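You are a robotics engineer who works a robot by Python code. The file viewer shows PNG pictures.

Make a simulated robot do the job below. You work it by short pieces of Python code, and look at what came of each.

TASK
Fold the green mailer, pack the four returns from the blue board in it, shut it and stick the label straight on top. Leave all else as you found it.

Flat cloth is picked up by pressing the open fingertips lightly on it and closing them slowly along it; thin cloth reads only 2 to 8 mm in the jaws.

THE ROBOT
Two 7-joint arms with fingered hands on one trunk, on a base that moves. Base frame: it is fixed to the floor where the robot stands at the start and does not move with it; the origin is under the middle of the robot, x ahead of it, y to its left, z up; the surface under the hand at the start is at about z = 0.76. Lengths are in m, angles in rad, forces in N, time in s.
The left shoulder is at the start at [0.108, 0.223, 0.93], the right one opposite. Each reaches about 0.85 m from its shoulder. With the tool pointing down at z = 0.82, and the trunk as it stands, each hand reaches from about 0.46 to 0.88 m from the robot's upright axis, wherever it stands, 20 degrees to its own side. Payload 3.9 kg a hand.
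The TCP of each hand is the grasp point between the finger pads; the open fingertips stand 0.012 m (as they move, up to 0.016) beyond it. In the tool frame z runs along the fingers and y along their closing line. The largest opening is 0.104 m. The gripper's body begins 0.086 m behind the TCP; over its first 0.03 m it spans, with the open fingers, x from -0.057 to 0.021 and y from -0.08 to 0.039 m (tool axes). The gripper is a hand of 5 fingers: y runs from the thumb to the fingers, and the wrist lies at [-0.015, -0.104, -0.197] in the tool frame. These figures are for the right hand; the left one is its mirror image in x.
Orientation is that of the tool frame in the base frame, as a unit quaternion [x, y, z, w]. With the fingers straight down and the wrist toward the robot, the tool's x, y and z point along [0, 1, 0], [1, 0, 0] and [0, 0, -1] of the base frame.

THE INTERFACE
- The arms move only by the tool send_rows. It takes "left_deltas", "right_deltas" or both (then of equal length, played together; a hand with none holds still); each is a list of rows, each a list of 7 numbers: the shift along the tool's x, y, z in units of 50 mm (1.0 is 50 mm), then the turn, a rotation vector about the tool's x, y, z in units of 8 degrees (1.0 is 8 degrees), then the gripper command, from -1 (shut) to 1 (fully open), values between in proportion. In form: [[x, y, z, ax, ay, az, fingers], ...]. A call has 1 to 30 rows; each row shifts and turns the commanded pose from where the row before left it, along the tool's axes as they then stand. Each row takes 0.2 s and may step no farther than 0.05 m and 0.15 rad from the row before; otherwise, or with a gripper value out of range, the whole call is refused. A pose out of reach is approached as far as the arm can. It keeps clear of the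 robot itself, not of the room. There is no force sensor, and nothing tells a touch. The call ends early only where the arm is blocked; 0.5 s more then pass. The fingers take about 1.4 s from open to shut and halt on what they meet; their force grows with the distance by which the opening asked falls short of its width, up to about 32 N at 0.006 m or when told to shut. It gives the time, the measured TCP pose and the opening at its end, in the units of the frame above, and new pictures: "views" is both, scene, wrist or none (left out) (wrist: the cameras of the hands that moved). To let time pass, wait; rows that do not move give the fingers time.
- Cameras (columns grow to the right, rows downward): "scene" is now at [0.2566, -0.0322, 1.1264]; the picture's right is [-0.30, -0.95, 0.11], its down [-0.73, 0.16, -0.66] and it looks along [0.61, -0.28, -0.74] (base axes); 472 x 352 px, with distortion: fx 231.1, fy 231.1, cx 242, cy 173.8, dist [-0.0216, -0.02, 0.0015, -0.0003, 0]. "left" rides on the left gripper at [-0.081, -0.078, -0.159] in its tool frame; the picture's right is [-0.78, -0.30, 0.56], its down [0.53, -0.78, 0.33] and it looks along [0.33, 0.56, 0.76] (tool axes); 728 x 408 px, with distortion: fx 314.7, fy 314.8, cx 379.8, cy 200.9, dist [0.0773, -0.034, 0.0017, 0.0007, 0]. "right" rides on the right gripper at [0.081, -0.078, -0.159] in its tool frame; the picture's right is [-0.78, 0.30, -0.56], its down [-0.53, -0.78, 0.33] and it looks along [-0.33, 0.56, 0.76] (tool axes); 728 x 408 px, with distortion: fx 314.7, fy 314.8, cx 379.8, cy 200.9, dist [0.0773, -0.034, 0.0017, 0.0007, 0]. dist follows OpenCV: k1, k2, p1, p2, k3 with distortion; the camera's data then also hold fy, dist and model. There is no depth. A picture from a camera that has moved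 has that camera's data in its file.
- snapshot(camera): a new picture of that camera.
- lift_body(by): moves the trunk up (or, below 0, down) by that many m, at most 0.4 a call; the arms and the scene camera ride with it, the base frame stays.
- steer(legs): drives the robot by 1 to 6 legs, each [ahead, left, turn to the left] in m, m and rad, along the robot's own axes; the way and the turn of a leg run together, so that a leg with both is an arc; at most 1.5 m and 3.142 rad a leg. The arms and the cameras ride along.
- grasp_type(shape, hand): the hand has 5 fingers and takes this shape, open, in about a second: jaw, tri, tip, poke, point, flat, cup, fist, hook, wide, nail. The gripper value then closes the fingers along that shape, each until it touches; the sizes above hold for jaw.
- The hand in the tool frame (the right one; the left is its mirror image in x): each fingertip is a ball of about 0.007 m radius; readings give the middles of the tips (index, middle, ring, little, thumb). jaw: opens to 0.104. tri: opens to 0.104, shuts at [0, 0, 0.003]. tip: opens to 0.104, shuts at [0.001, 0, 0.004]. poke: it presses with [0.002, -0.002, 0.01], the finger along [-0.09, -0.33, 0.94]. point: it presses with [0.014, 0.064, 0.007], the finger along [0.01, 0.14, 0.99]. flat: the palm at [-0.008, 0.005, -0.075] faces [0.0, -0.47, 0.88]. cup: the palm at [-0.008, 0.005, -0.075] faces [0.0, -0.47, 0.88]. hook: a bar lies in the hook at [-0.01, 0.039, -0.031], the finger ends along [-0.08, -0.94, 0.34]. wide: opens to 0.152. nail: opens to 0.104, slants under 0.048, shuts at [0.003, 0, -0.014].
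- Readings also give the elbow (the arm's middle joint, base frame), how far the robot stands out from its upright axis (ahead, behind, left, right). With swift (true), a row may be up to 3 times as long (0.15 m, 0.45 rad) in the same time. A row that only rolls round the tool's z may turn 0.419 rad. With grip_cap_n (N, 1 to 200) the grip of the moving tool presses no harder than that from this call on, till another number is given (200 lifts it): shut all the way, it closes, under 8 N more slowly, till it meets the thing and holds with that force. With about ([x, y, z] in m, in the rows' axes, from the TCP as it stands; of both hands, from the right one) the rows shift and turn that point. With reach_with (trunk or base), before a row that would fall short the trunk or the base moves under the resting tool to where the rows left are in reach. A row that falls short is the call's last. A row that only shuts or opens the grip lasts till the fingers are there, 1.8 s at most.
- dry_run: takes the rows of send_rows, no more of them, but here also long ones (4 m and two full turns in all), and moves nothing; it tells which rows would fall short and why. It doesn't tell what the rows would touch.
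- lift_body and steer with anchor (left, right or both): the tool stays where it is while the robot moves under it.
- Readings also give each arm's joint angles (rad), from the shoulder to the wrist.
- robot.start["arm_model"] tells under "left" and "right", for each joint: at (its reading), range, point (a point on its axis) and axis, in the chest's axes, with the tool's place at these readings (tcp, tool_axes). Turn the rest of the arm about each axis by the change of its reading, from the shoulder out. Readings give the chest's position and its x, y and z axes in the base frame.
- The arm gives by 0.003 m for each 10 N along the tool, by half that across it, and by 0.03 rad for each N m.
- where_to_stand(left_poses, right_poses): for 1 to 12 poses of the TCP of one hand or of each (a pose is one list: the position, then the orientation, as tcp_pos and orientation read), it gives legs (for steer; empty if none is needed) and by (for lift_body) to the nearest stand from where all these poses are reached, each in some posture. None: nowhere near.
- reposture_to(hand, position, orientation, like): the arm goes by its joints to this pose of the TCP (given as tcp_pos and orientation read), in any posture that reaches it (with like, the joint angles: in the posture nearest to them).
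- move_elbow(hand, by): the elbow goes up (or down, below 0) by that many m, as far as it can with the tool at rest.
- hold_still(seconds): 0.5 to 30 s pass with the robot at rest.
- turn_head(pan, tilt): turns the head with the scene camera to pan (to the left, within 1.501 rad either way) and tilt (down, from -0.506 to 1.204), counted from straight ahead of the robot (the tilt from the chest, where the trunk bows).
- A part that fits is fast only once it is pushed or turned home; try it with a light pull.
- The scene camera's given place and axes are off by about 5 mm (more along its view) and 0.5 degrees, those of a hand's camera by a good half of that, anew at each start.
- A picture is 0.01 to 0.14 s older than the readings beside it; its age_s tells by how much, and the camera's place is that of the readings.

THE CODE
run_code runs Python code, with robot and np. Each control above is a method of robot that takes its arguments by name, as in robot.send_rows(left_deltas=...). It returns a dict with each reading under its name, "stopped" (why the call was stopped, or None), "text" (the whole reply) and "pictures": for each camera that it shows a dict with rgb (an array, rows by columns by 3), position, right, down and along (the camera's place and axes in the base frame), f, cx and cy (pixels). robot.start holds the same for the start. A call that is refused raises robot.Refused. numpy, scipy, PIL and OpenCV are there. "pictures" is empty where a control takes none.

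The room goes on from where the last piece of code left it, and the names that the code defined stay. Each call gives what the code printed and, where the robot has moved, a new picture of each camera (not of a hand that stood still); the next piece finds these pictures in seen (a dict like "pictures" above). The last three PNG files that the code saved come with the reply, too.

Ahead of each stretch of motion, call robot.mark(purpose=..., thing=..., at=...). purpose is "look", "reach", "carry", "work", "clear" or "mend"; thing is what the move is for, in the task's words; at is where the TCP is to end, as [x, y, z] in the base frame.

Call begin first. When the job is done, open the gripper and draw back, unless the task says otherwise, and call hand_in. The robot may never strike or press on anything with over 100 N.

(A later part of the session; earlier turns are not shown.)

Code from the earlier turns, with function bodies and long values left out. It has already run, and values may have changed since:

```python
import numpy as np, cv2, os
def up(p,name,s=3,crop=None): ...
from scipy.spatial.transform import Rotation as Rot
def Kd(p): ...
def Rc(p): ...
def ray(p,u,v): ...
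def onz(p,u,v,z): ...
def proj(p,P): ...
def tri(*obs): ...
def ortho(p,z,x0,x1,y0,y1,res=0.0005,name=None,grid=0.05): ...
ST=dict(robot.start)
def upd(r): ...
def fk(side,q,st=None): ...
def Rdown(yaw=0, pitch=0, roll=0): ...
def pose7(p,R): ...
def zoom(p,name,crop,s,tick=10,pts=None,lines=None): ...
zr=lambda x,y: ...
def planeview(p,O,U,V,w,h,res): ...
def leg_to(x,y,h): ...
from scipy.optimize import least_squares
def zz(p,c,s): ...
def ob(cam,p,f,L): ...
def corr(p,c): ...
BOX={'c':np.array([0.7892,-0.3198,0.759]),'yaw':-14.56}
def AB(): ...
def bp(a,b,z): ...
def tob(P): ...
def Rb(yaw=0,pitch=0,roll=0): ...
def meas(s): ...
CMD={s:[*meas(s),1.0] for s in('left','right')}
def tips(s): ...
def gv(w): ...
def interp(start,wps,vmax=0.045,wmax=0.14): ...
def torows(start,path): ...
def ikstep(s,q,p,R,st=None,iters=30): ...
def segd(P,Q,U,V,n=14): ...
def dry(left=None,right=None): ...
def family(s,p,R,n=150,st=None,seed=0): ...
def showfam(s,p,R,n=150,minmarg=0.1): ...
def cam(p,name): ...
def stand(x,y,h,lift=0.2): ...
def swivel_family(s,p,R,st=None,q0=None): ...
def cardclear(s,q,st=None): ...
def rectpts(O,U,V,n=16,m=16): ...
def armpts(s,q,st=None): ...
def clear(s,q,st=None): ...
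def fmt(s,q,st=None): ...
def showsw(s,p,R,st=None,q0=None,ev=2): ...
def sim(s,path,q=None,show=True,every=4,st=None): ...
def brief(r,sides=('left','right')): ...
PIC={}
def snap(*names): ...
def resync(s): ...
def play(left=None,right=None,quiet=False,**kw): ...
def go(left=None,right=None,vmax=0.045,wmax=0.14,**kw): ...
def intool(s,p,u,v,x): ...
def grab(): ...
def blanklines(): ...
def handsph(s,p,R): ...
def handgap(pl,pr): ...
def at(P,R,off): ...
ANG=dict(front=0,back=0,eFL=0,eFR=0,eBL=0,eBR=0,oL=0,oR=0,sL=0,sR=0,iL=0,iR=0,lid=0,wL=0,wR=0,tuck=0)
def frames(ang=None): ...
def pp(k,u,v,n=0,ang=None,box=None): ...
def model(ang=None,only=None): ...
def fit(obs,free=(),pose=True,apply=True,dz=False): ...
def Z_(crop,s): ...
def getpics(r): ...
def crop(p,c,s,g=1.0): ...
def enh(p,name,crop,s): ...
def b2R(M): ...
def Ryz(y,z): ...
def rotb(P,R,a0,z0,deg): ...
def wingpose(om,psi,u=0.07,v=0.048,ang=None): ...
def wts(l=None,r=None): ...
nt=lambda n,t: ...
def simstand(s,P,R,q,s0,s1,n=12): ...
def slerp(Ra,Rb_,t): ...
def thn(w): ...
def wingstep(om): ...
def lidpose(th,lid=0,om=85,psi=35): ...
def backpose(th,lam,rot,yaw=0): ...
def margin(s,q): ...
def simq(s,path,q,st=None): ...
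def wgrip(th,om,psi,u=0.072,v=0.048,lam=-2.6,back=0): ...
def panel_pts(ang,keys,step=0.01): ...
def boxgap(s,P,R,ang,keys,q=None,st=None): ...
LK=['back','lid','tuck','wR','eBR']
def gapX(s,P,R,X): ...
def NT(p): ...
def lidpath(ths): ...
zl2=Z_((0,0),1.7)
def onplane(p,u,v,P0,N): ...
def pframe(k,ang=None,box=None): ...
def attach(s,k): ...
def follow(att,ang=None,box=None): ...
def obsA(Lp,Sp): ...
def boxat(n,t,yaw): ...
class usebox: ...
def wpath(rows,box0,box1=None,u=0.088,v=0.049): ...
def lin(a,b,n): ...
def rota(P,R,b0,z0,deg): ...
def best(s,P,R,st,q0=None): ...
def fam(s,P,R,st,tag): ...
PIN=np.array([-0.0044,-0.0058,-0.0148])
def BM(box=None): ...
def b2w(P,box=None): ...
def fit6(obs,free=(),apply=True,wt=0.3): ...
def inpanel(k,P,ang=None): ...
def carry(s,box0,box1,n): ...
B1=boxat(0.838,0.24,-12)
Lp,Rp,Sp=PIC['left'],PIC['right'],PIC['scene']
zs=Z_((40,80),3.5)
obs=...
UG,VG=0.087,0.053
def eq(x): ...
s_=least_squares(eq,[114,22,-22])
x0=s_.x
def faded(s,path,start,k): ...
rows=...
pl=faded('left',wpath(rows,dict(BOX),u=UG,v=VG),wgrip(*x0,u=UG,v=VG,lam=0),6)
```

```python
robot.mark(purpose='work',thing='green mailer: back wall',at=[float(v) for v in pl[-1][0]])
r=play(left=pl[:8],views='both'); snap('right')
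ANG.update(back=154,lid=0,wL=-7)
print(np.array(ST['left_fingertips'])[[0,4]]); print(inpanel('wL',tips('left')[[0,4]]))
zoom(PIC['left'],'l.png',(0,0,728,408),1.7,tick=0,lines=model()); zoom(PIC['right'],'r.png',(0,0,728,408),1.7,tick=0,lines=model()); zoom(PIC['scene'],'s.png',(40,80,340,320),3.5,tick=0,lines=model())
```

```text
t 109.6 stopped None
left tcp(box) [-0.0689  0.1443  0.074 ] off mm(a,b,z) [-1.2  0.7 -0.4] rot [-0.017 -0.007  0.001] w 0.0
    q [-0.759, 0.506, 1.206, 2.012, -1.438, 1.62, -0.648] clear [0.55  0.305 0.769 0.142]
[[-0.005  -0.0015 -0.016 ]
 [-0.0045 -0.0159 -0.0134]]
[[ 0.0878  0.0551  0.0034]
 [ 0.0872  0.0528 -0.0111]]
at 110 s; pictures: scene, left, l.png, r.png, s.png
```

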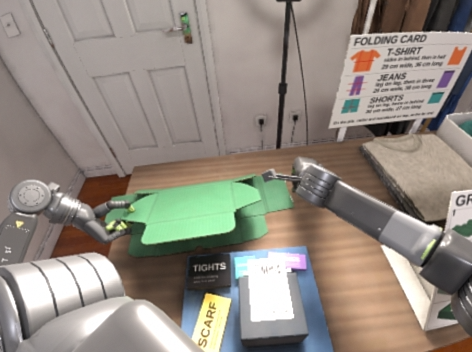

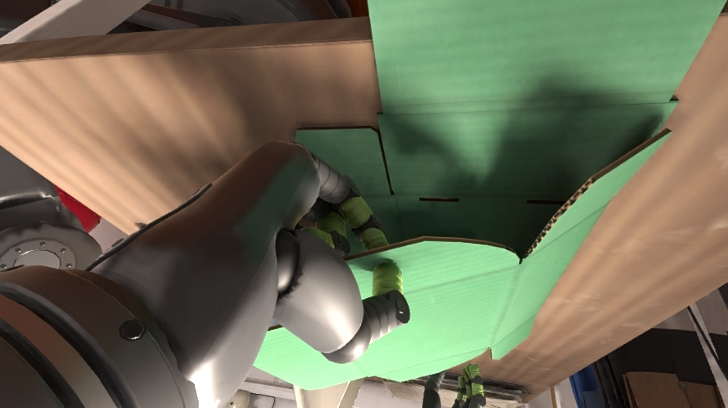

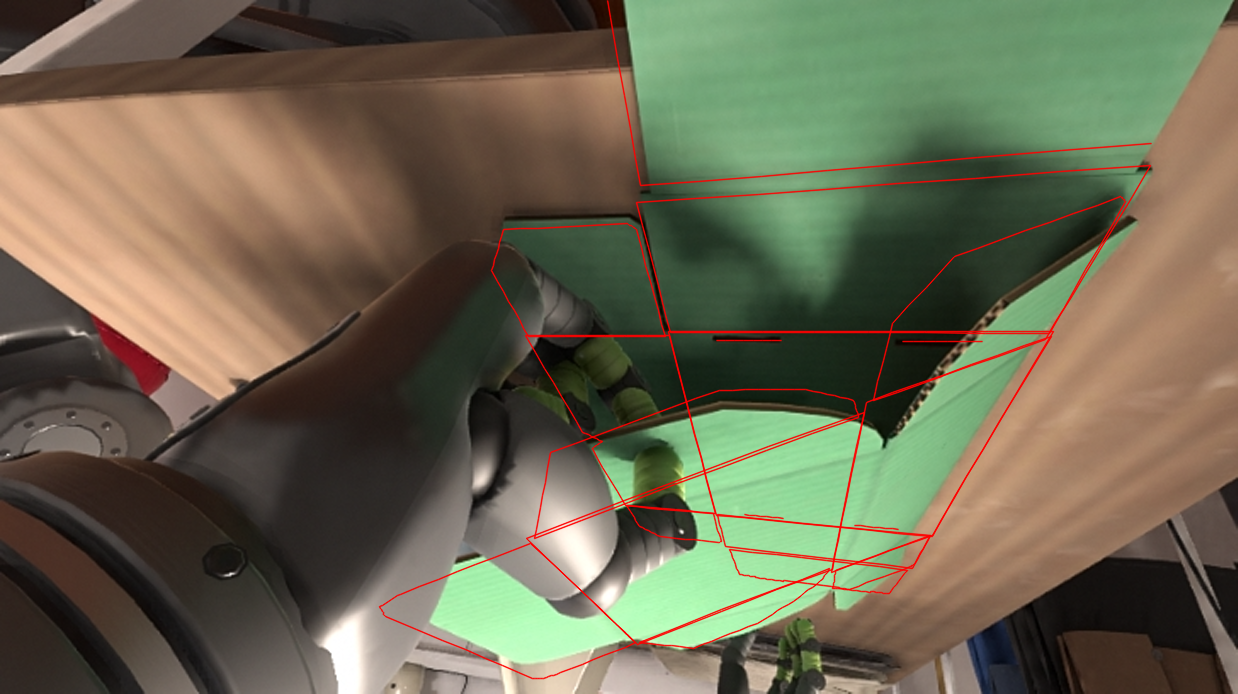

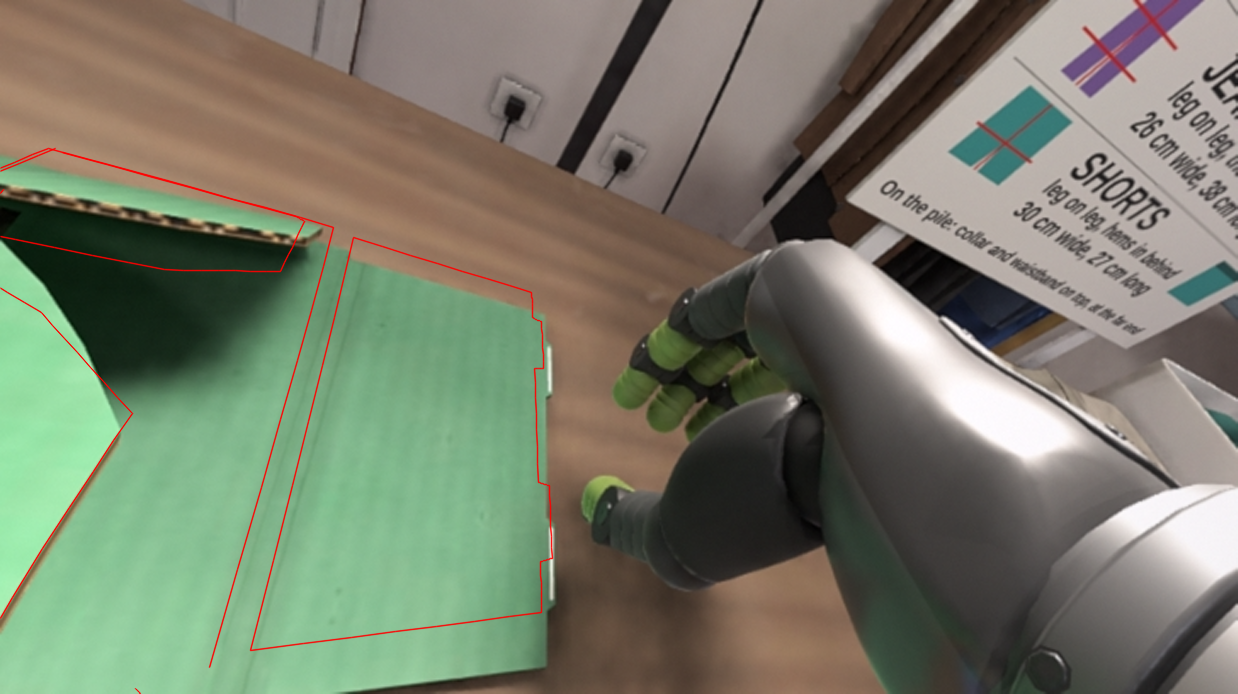

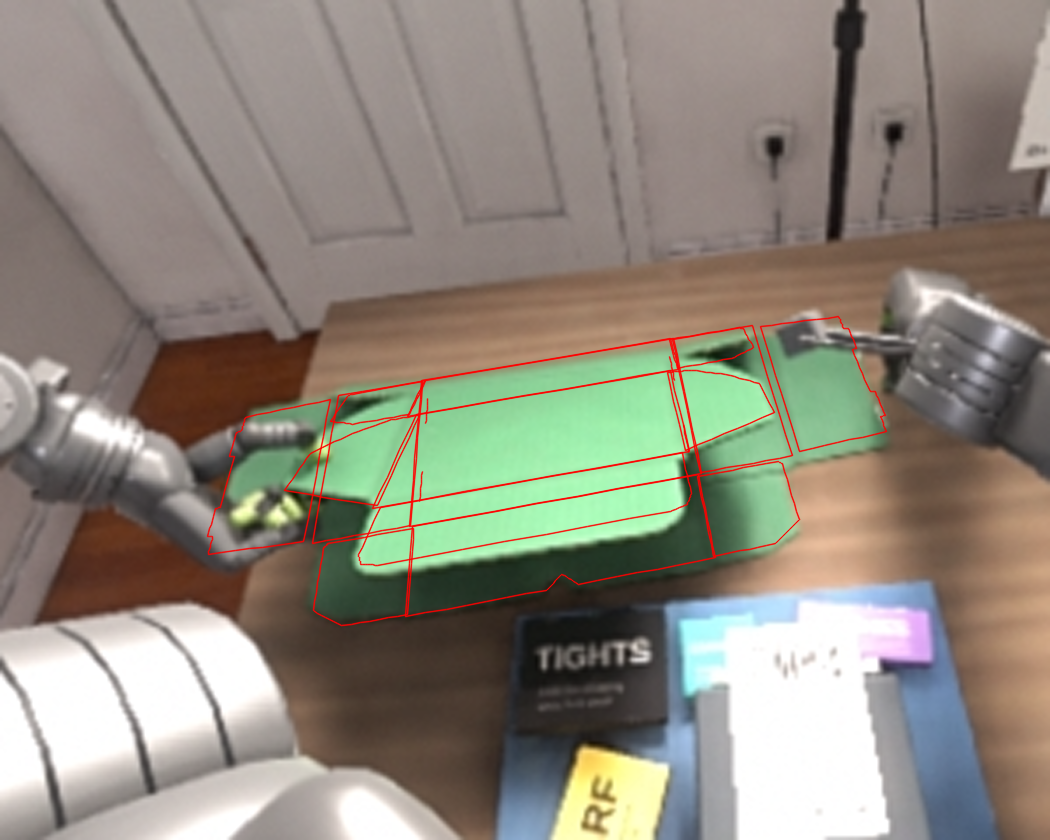

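```python
Lp,Rp,Sp=PIC['left'],PIC['right'],PIC['scene']; L6=Lp
ANG.update(back=138,lid=25,wL=-3)
obs=[(Lp,'floor',0.1115,0.0255,*zl2(896,341)),(Lp,'floor',0.1115,-0.0255,*zl2(781,340)),(Lp,'floor',0.1115,-0.0555,*zl2(713,339)),(Lp,'oL',0.0774,0.0776,*zl2(1150,170)),(Lp,'oL',-0.0774,0.0776,*zl2(640,194)),
     (Rp,'iR',-0.0703,0.0766,*zl2(546,667)),(Rp,'iR',0.0703,0.0766,*zl2(545,314)),(Rp,'oR',0.0774,0.0776,*zl2(337,243)),(Rp,'eBR',0.0584,0.071,*zl2(305,243)),(Rp,'wR',0.061,0.07,*zl2(122,430)),
     (Lp,'lid',0.1083,0,*zl2(885,443)),(Lp,'eBL',0.0584,0.071,*zl2(1000,298)),(Sp,'tuck',(-0.1,0.07),(0.1,0.07),*zs(400,571),'l'),(Sp,'tuck',(-0.1,0.07),(0.1,0.07),*zs(650,531),'l'),
     (Lp,'wL',0.061,0.07,*zl2(722,403)),(Lp,'wL',0.1163,0.07,*zl2(590,440))]
fit6(obs,free=('back','lid','wL','wR')); print(inpanel('wL',tips('left')[[0,4]]))
print('corner heights',[round(float(b2w([a,b,0])[2]-0.761),4) for a,b in((-.078,-.119),(.078,-.119),(-.078,.119),(.078,.119))])
zoom(Lp,'l.png',(0,0,728,408),1.7,tick=0,lines=model()); zoom(Rp,'r.png',(0,0,728,408),1.7,tick=0,lines=model())
```

```text
{'c': array([ 0.8482, -0.0517,  0.7596]), 'yaw': np.float64(-18.6539), 'rx': np.float64(-0.6196), 'ry': np.float64(-0.8255)} [0.816 0.235] {'back': 137.9, 'lid': 22.3, 'wL': -1.7, 'wR': 6.6} res [  0.9   1.4  -1.2  -0.4   1.5  -1.1  -2.7   3.7   2.4   0.7  -0.5  -3.   -0.   -0.1   4.8   2.3  -4.    2.9   0.2   0.1   6.3   5.4  -2.3  -4.6  -0.6  -0.7
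  11.2  -2.5 -14.5   0. ]
[[ 0.0934  0.055   0.0061]
 [ 0.091   0.0514 -0.0078]]
corner heights [-0.0012, 0.001, -0.0038, -0.0015]
at 110 s; pictures: l.png, r.png
```

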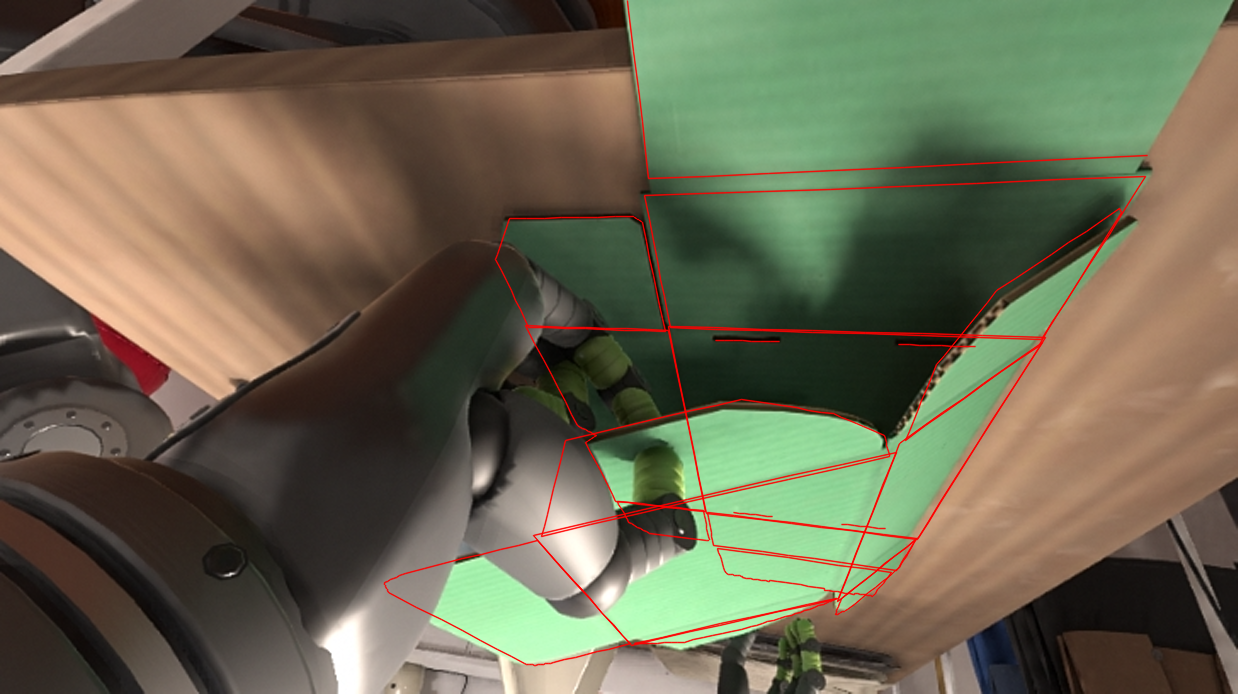

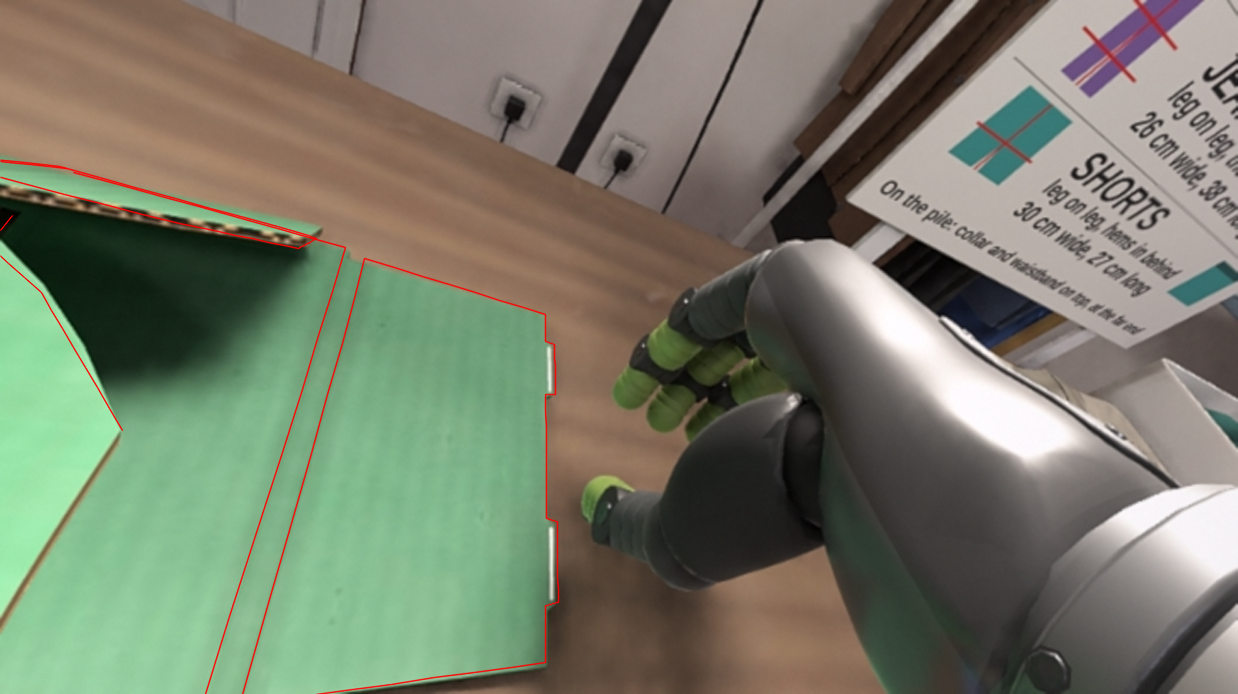

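```python
BOX.update(rx=0,ry=0); BOX['c'][2]=0.761
A,B=AB(); P,R,g=CMD['left']; C=P+R@PIN; pl=[]
for t in(1/3,2/3,1):
    M=Rot.from_rotvec(B*np.radians(14*t)).as_matrix(); R2=M@R; pl.append((at(C+t*np.array([0,0,-0.005])-t*0.003*A,R2,PIN),R2,g))
print(np.round(b2R(np.eye(3)).T@pl[-1][1][:,0],2),np.round(b2R(np.eye(3)).T@R[:,0],2))
q=sim('left',pl,every=3)
robot.mark(purpose='work',thing='green mailer: back wall',at=[float(v) for v in pl[-1][0]])
r=play(left=pl,views='both'); snap('right')
print(np.array(ST['left_fingertips'])[[0,4]]); print(inpanel('wL',tips('left')[[0,4]]))
zoom(PIC['left'],'l.png',(0,0,728,408),1.7,tick=0,lines=model()); zoom(PIC['right'],'r.png',(0,0,728,408),1.7,tick=0,lines=model())
```

```text
[-0.7  -0.46  0.54] [-0.81 -0.46  0.35]
2 [-0.78  0.64  1.15  1.92 -1.34  1.72 -0.47] elbow [0.615 0.403 0.938] card/printer/sign/table [0.55  0.305 0.76  0.144] err 0.0000
left rows 3 min clear [0.55  0.305 0.76  0.143] max err 0.0000
t 111.0 stopped None
left tcp(box) [-0.075   0.1461  0.0706] off mm(a,b,z) [-2.1  1.6  0.8] rot [-0.029 -0.023  0.011] w 0.0
    q [-0.778, 0.613, 1.169, 1.92, -1.34, 1.714, -0.501] clear [0.55  0.305 0.766 0.144]
[[-0.005  -0.0015 -0.016 ]
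 [-0.0025 -0.018  -0.011 ]]
[[ 0.0967  0.0565  0.0153]
 [ 0.0914  0.05   -0.    ]]
at 111 s; pictures: scene, left, l.png, r.png
```

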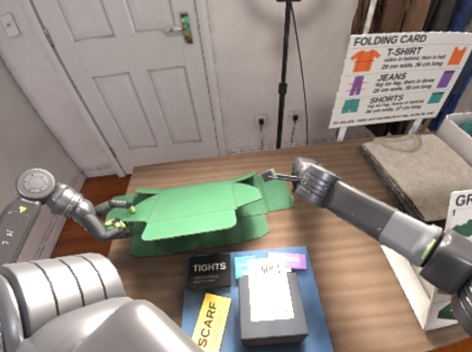

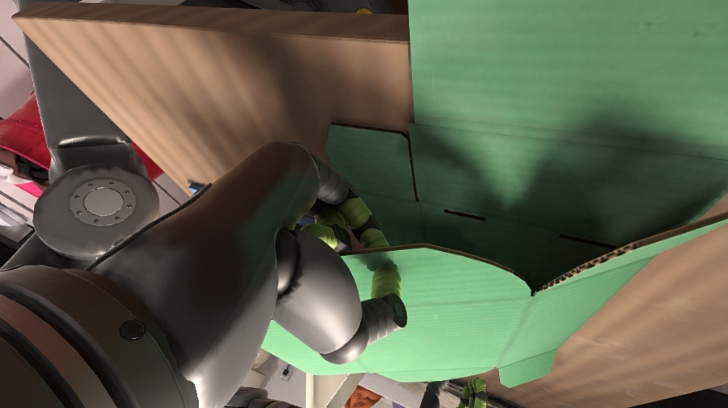

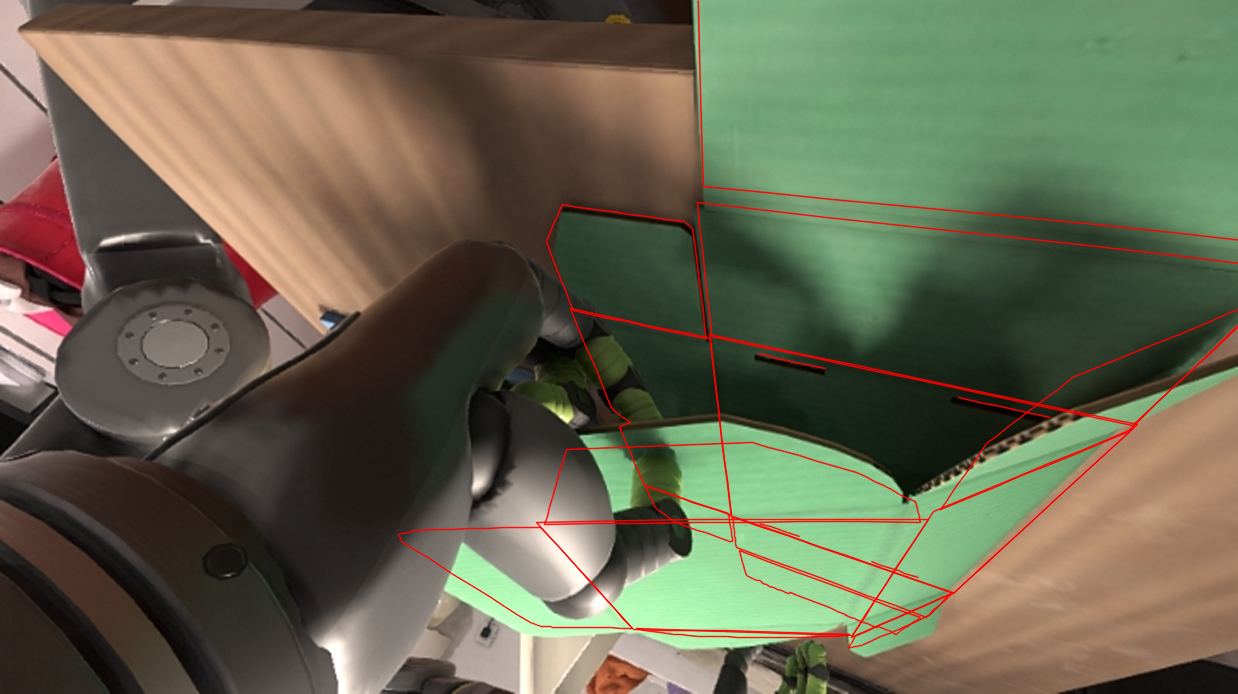

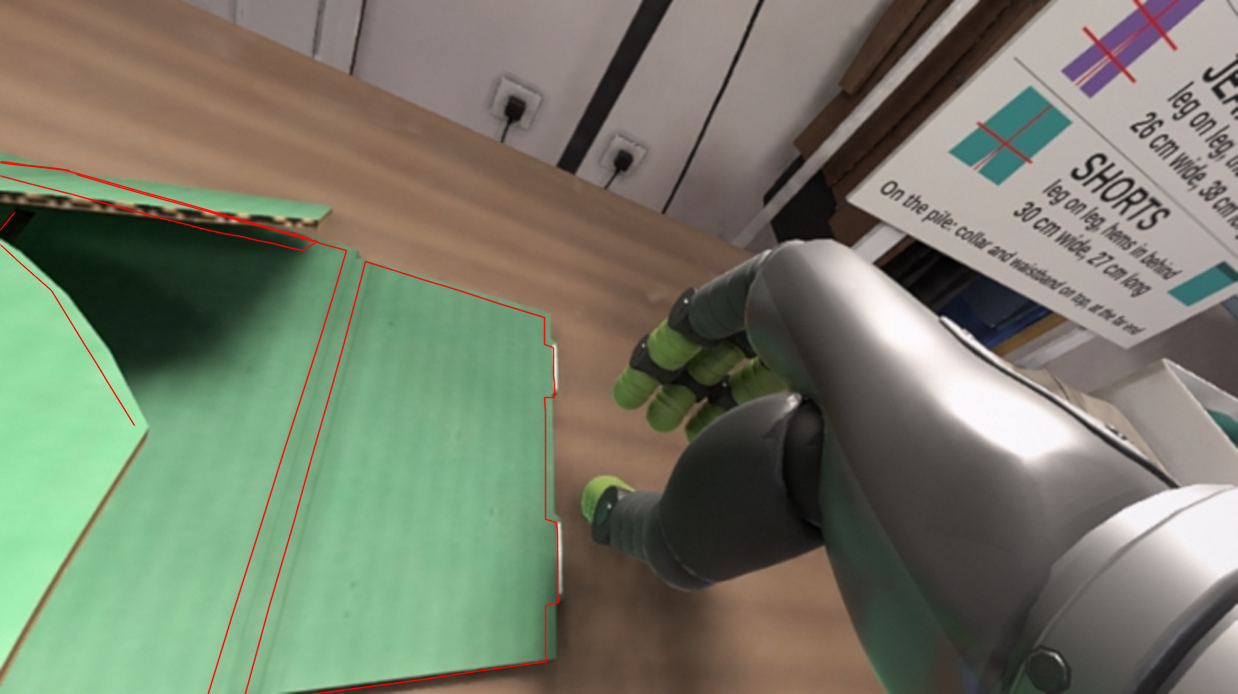

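```python
Lp,Rp,Sp=PIC['left'],PIC['right'],PIC['scene']
ANG.update(back=146,lid=12,eBL=-25,eBR=-20)
obs=[(Lp,'floor',0.1115,0.0255,*zl2(952,400)),(Lp,'floor',0.1115,-0.0255,*zl2(825,372)),(Lp,'floor',0.1115,-0.0555,*zl2(755,356)),(Lp,'oL',-0.0774,0.0776,*zl2(697,208)),
     (Rp,'iR',-0.0703,0.0766,*zl2(556,659)),(Rp,'iR',0.0703,0.0766,*zl2(550,313)),(Rp,'oR',0.0774,0.0776,*zl2(344,244)),(Rp,'eBR',0.0584,0.071,*zl2(318,224)),(Rp,'eBR',0.004,0.071,*zl2(331,209)),(Rp,'wR',0.061,0.07,*zl2(148,428)),
     (Lp,'lid',0.1083,0,*zl2(905,497)),(Lp,'eBL',0.0584,0.071,*zl2(1078,410)),(Lp,'eBR',0.0584,0.071,*zl2(866,656)),(Lp,'eBR',0.004,0.071,*zl2(934,632)),
     (Lp,'wL',0.061,0.07,*zl2(722,417)),(Lp,'wL',(0.061,0.07),(0.1163,0.07),*zl2(600,428),'l')]
fit(obs,free=('back','lid','wL','wR','eBL','eBR')); print(inpanel('wL',tips('left')[[0,4]]))
zoom(Lp,'l.png',(0,0,728,408),1.7,tick=0,lines=model()); zoom(Rp,'r.png',(0,40,240,300),4,tick=0); zoom(Sp,'s.png',(90,160,320,270),5,tick=0,lines=model())
```

```text
box [ 0.8465 -0.0536  0.761 ] yaw -18.19 moved [-1.  -2.4  0. ] {'back': np.float64(144.0), 'lid': np.float64(8.9), 'wL': np.float64(7.7), 'wR': np.float64(4.9), 'eBL': np.float64(-11.3), 'eBR': np.float64(-10.9)} res [-0.5 -0.4 -2.8 -0.5 -0.7  0.5 -3.6 -0.  -1.1 -1.8 -1.7  1.8  4.2  3.9 -4.   1.5 -2.1 -0.5  1.8  0.6  1.1  0.7  0.4 -0.3  1.1 -0.3  1.1  2.1  4.9 -3.4  2.3]
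[[ 0.0904  0.0615  0.0084]
 [ 0.0871  0.0525 -0.0062]]
at 111 s; pictures: l.png, r.png, s.png
```

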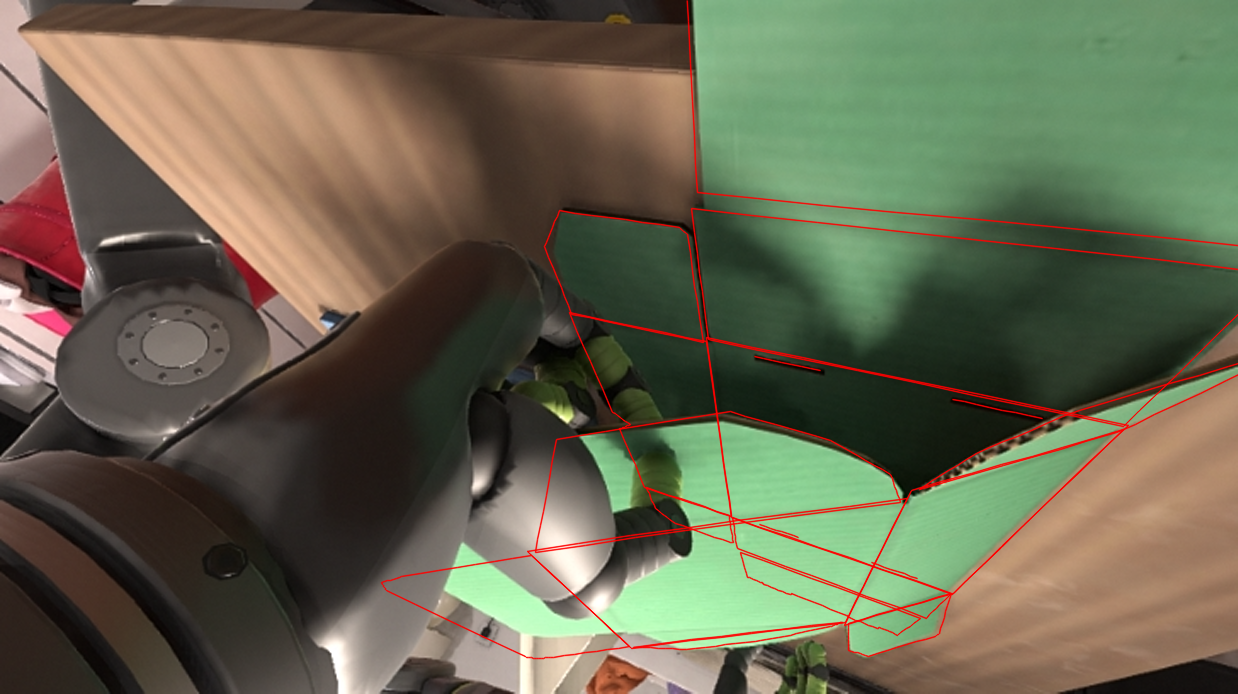

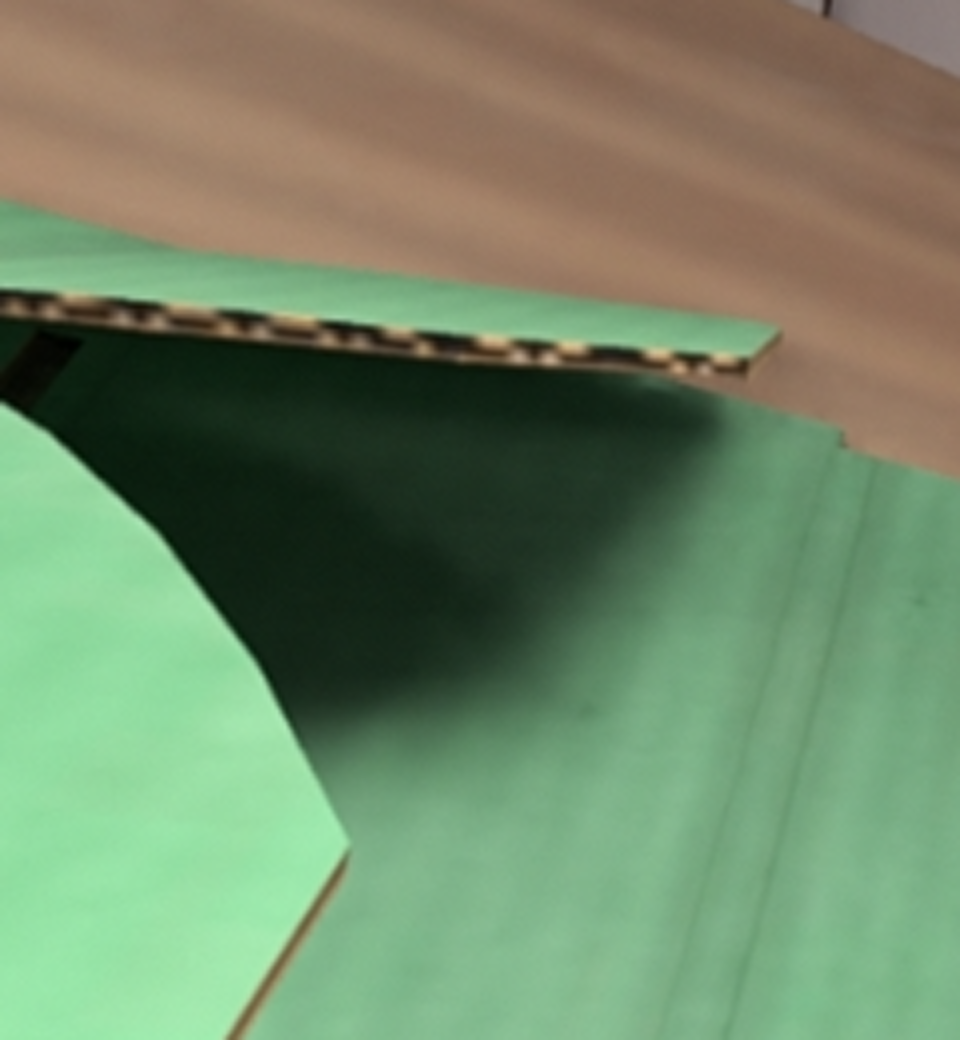

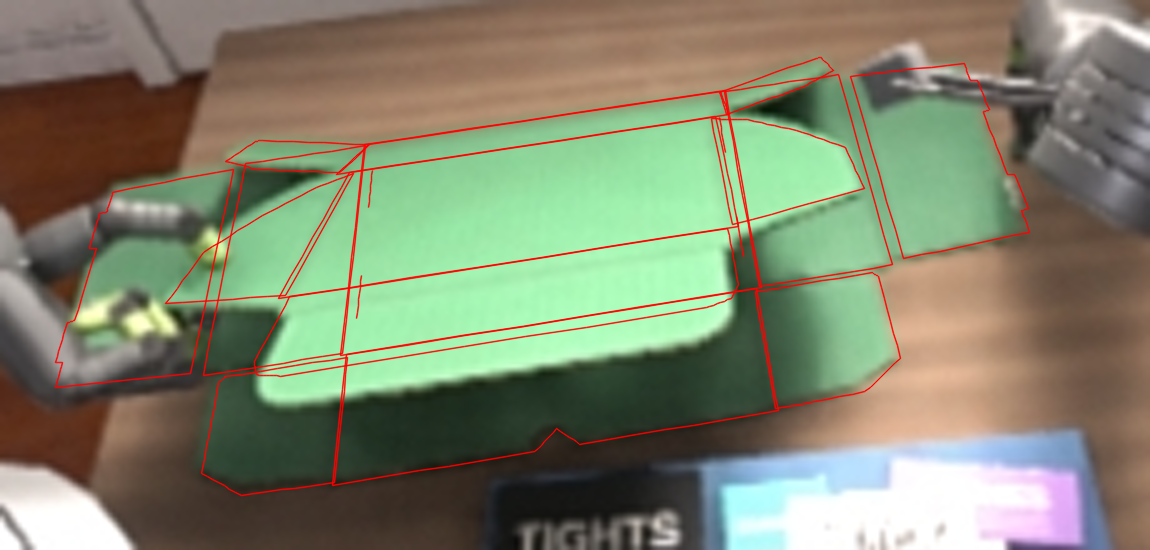

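```python
ANG.update(back=143,lid=13)
def wg(th,om,ps,lam,back=0,g=-1.): return (*wgrip(th,om,ps,u=0.088,v=0.053,lam=lam,back=back),g)
K0=wg(143,5,-25,11)
rows=lin((143,5,-25,11),(128,5,-27,9),3)+lin((128,5,-27,9),(100,17,-28,8),5)
pl=faded('left',[wg(*r_) for r_ in rows],K0,3)
pl+=[wg(98,19,-28,9,g=gv(0.02)),wg(96,23,-27,10,g=gv(0.035)),wg(92,28,-26,11,g=gv(0.04)),wg(88,32,-25,12,0.004,g=gv(0.04)),wg(86,34,-25,12,0.02,g=gv(0.04)),wg(86,34,-25,12,0.045,g=gv(0.04))]
print(np.round([np.linalg.norm(Rot.from_matrix(a[1].T@b[1]).as_rotvec()) for a,b in zip([CMD['left']]+pl,pl)],3))
q=sim('left',pl,every=1); dry(left=pl)
```

```text
[0.069 0.067 0.066 0.11  0.11  0.11  0.11  0.11  0.039 0.073 0.099 0.084 0.049 0.   ]
0 [-0.76  0.65  1.18  1.9  -1.29  1.72 -0.42] elbow [0.619 0.401 0.937] card/printer/sign/table [0.55  0.305 0.758 0.157] err 0.0000
1 [-0.74  0.67  1.2   1.88 -1.25  1.72 -0.37] elbow [0.625 0.398 0.936] card/printer/sign/table [0.55  0.305 0.756 0.168] err 0.0000
2 [-0.72  0.69  1.21  1.84 -1.2   1.71 -0.33] elbow [0.633 0.394 0.935] card/printer/sign/table [0.55  0.305 0.753 0.175] err 0.0000
3 [-0.71  0.75  1.21  1.78 -1.13  1.73 -0.24] elbow [0.651 0.39  0.943] card/printer/sign/table [0.55  0.305 0.749 0.183] err 0.0000
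4 [-0.71  0.81  1.2   1.71 -1.07  1.75 -0.14] elbow [0.668 0.386 0.952] card/printer/sign/table [0.55  0.305 0.745 0.192] err 0.0000
5 [-0.7   0.87  1.18  1.64 -1.02  1.76 -0.06] elbow [0.684 0.381 0.961] card/printer/sign/table [0.55  0.305 0.741 0.201] err 0.0000
6 [-0.69  0.92  1.16  1.57 -0.96  1.76  0.03] elbow [0.699 0.375 0.97 ] card/printer/sign/table [0.55  0.305 0.736 0.21 ] err 0.0000
7 [-0.68  0.98  1.13  1.49 -0.9   1.76  0.11] elbow [0.714 0.368 0.98 ] card/printer/sign/table [0.55  0.305 0.732 0.218] err 0.0000
8 [-0.68  0.98  1.13  1.49 -0.9   1.74  0.14] elbow [0.713 0.369 0.979] card/printer/sign/table [0.55  0.305 0.731 0.218] err 0.0001
9 [-0.67  0.94  1.14  1.52 -0.89  1.7   0.18] elbow [0.704 0.371 0.971] card/printer/sign/table [0.55  0.305 0.732 0.211] err 0.0000
10 [-0.67  0.92  1.14  1.53 -0.87  1.64  0.24] elbow [0.699 0.372 0.966] card/printer/sign/table [0.55  0.305 0.73  0.206] err 0.0000
11 [-0.67  0.9   1.14  1.53 -0.85  1.6   0.31] elbow [0.696 0.373 0.963] card/printer/sign/table [0.55  0.305 0.731 0.203] err 0.0000
12 [-0.69  0.89  1.19  1.54 -0.84  1.61  0.36] elbow [0.69  0.379 0.964] card/printer/sign/table [0.55  0.305 0.742 0.204] err 0.0000
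13 [-0.73  0.85  1.27  1.55 -0.83  1.66  0.37] elbow [0.679 0.386 0.965] card/printer/sign/table [0.55  0.305 0.764 0.205] err 0.0000
left rows 14 min clear [0.55  0.305 0.73  0.157] max err 0.0001
every row is in reach
left fingertips at the last pose, as now bent (base frame): [[0.916, 0.115, 0.937], [0.898, 0.142, 0.962], [0.903, 0.15, 0.983], [0.902, 0.15, 0.996], [0.932, 0.114, 0.94]]
at 112 s; pictures: scene
```

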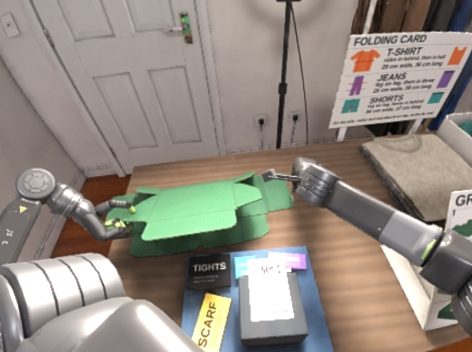

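```python
robot.mark(purpose='work',thing='green mailer: back wall',at=[float(v) for v in pl[11][0]])
rest=pl[12:]
r=play(left=pl[:12],views='both'); snap('right')
ANG.update(back=80,lid=12,wL=20,eBL=-4,eBR=-4,wR=0)
print(np.array(ST['left_fingertips'])[[0,4]]); print(inpanel('wL',tips('left')[[0,4]]))
zoom(PIC['left'],'l.png',(0,0,728,408),1.7,tick=0,lines=model()); zoom(PIC['right'],'r.png',(0,0,728,408),1.7,tick=0,lines=model()); zoom(PIC['scene'],'s.png',(40,60,340,300),3.5,tick=0,lines=model())
```

```text
t 114.6 stopped None
left tcp(box) [0.0395 0.1374 0.1575] off mm(a,b,z) [-0.9 -0.6 -4.6] rot [-0.003  0.002  0.003] w 0.0466
    q [-0.67, 0.895, 1.148, 1.532, -0.848, 1.6, 0.3] clear [0.549 0.303 0.733 0.2  ]
[[-0.0015  0.0267 -0.0144]
 [ 0.0005 -0.0335 -0.0131]]
[[0.0804 0.0549 0.0652]
 [0.0888 0.0659 0.0066]]
at 115 s; pictures: scene, left, l.png, r.png, s.png
```

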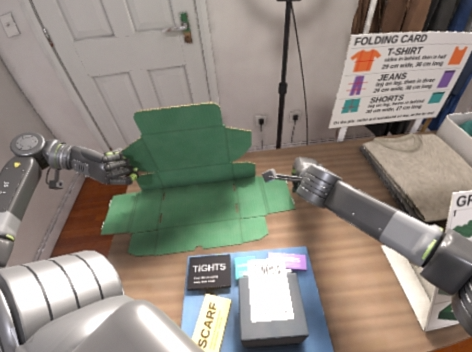

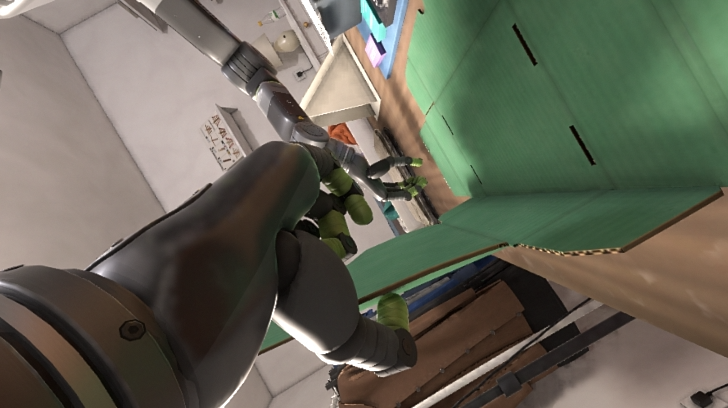

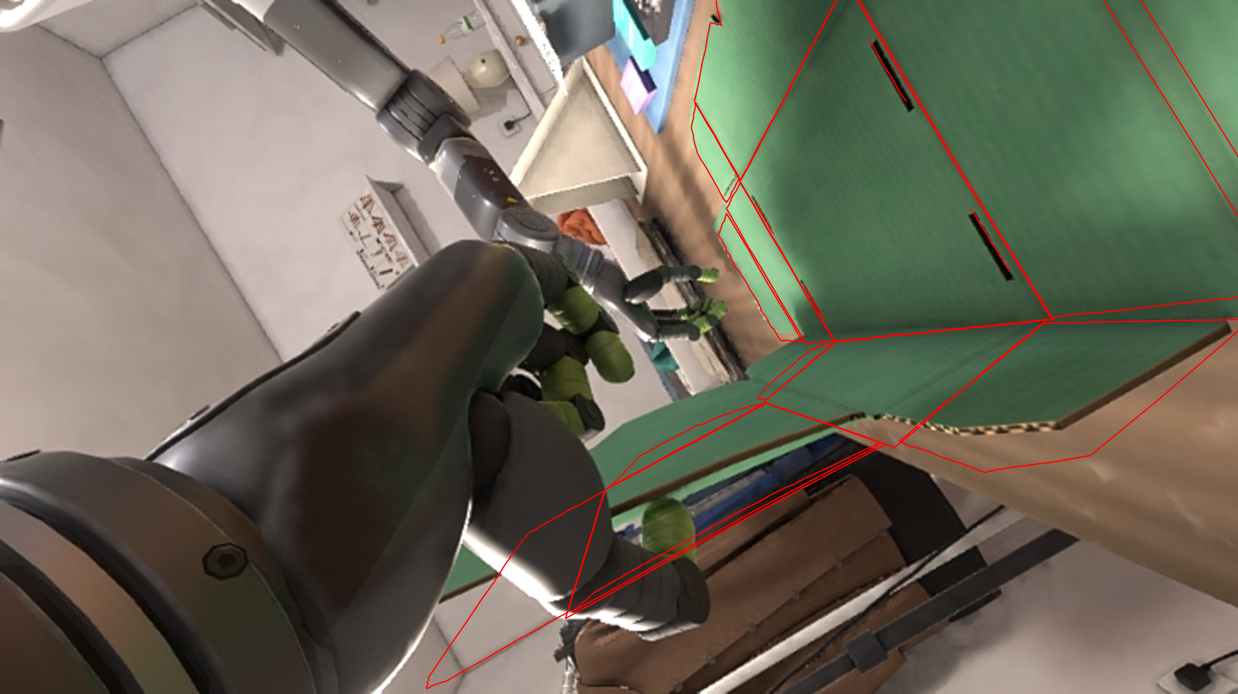

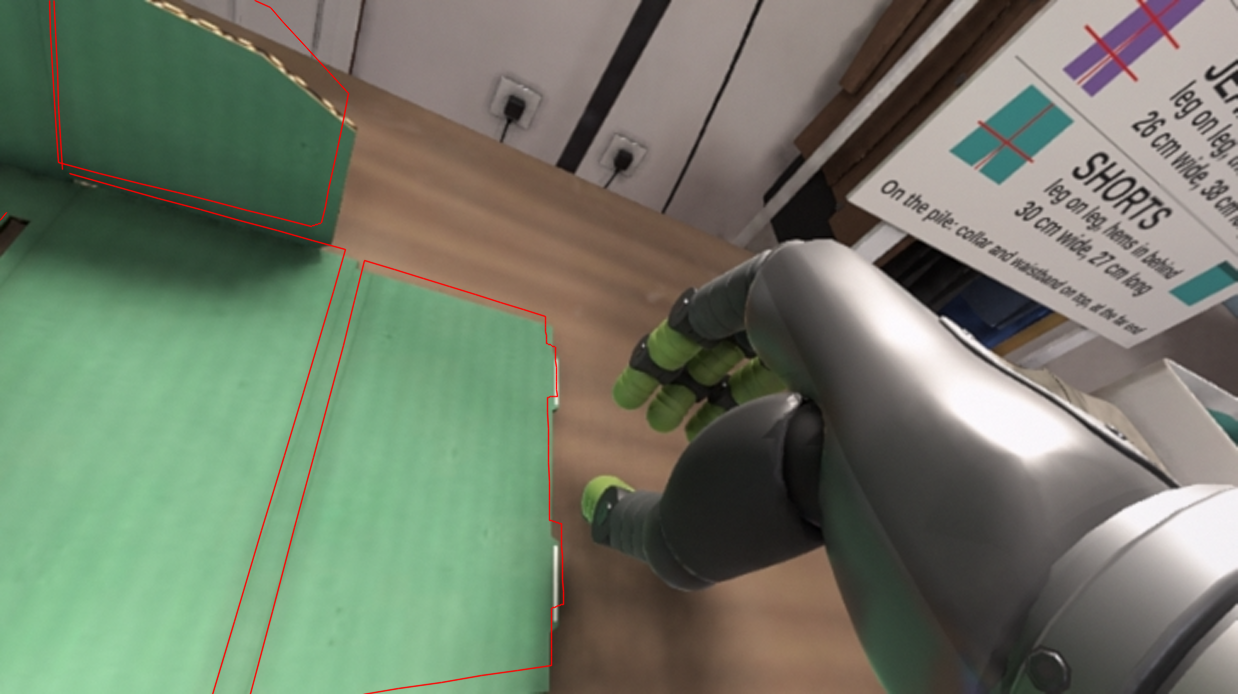

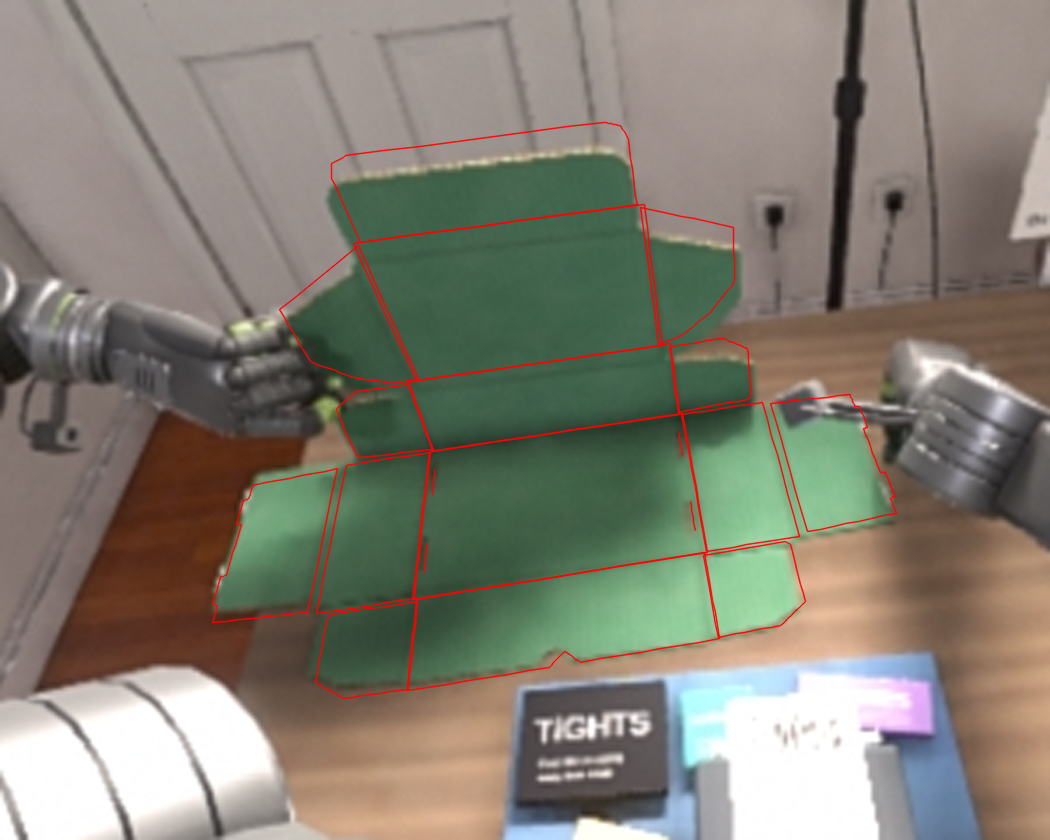

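```python
Lp,Rp,Sp=PIC['left'],PIC['right'],PIC['scene']; zs=Z_((40,60),3.5)
ANG.update(back=90,lid=10,wL=10)
obs=[(Lp,'floor',0.1115,0.0555,*zl2(1011,279)),(Lp,'floor',0.1115,0.0255,*zl2(972,215)),(Lp,'floor',0.1115,-0.0255,*zl2(911,110)),(Lp,'floor',0.1115,-0.0555,*zl2(875,41)),
     (Rp,'iR',0.0703,0.0766,*zl2(552,325)),(Rp,'oR',0.0774,0.0776,*zl2(351,256)),(Rp,'eBR',0.0584,0.071,*zl2(354,129)),(Rp,'eBR',0.004,0.071,*zl2(333,243)),
     (Lp,'lid',0.1083,0,*zl2(860,416)),(Lp,'eBL',0.0584,0.071,*zl2(1060,424)),(Lp,'eBL',0.004,0.071,*zl2(1228,322)),(Lp,'wL',(0.03,0.047),(0.061,0.07),*zl2(700,474),'l'),(Lp,'wL',(0.061,0.07),(0.116,0.07),*zl2(620,506),'l'),
     (Sp,'tuck',(-0.1,0.07),(0.1,0.07),*zs(360,178),'l'),(Sp,'tuck',(-0.1,0.07),(0.1,0.07),*zs(590,151),'l'),(Sp,'lid',-0.103,0.1485,*zs(636,228)),(Sp,'wR',0.1163,0.07,*zs(738,247)),(Sp,'iL',-0.0703,0.0766,*zs(213,612))]
fit(obs,free=('back','lid','wL','wR','eBL','eBR')); print(inpanel('wL',tips('left')[[0,4]]))
zoom(Lp,'l.png',(240,180,728,408),2.6,tick=0,lines=model(),pts=tips('left')[[0,4]]); zoom(Lp,'l2.png',(330,230,470,350),8,tick=0)
```

```text
box [ 0.8465 -0.0553  0.761 ] yaw -19.46 moved [ 0.6 -1.5 -0. ] {'back': np.float64(90.9), 'lid': np.float64(7.0), 'wL': np.float64(17.0), 'wR': np.float64(-2.4), 'eBL': np.float64(-0.7), 'eBR': np.float64(0.0)} res [-2.   0.  -1.2  0.7 -2.  -0.3 -2.1  3.2 -0.3  1.2  0.8  1.5 -2.3 -1.6 -4.1 -0.7  2.2  1.6 -3.8 -0.7  1.5  2.2 -0.8  1.   0.6  0.4  2.4 -0.1  1.3 -0.4  0.4
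  0.7]
[[ 0.0855  0.0473  0.0486]
 [ 0.0886  0.0624 -0.0096]]
at 115 s; pictures: l.png, l2.png
```

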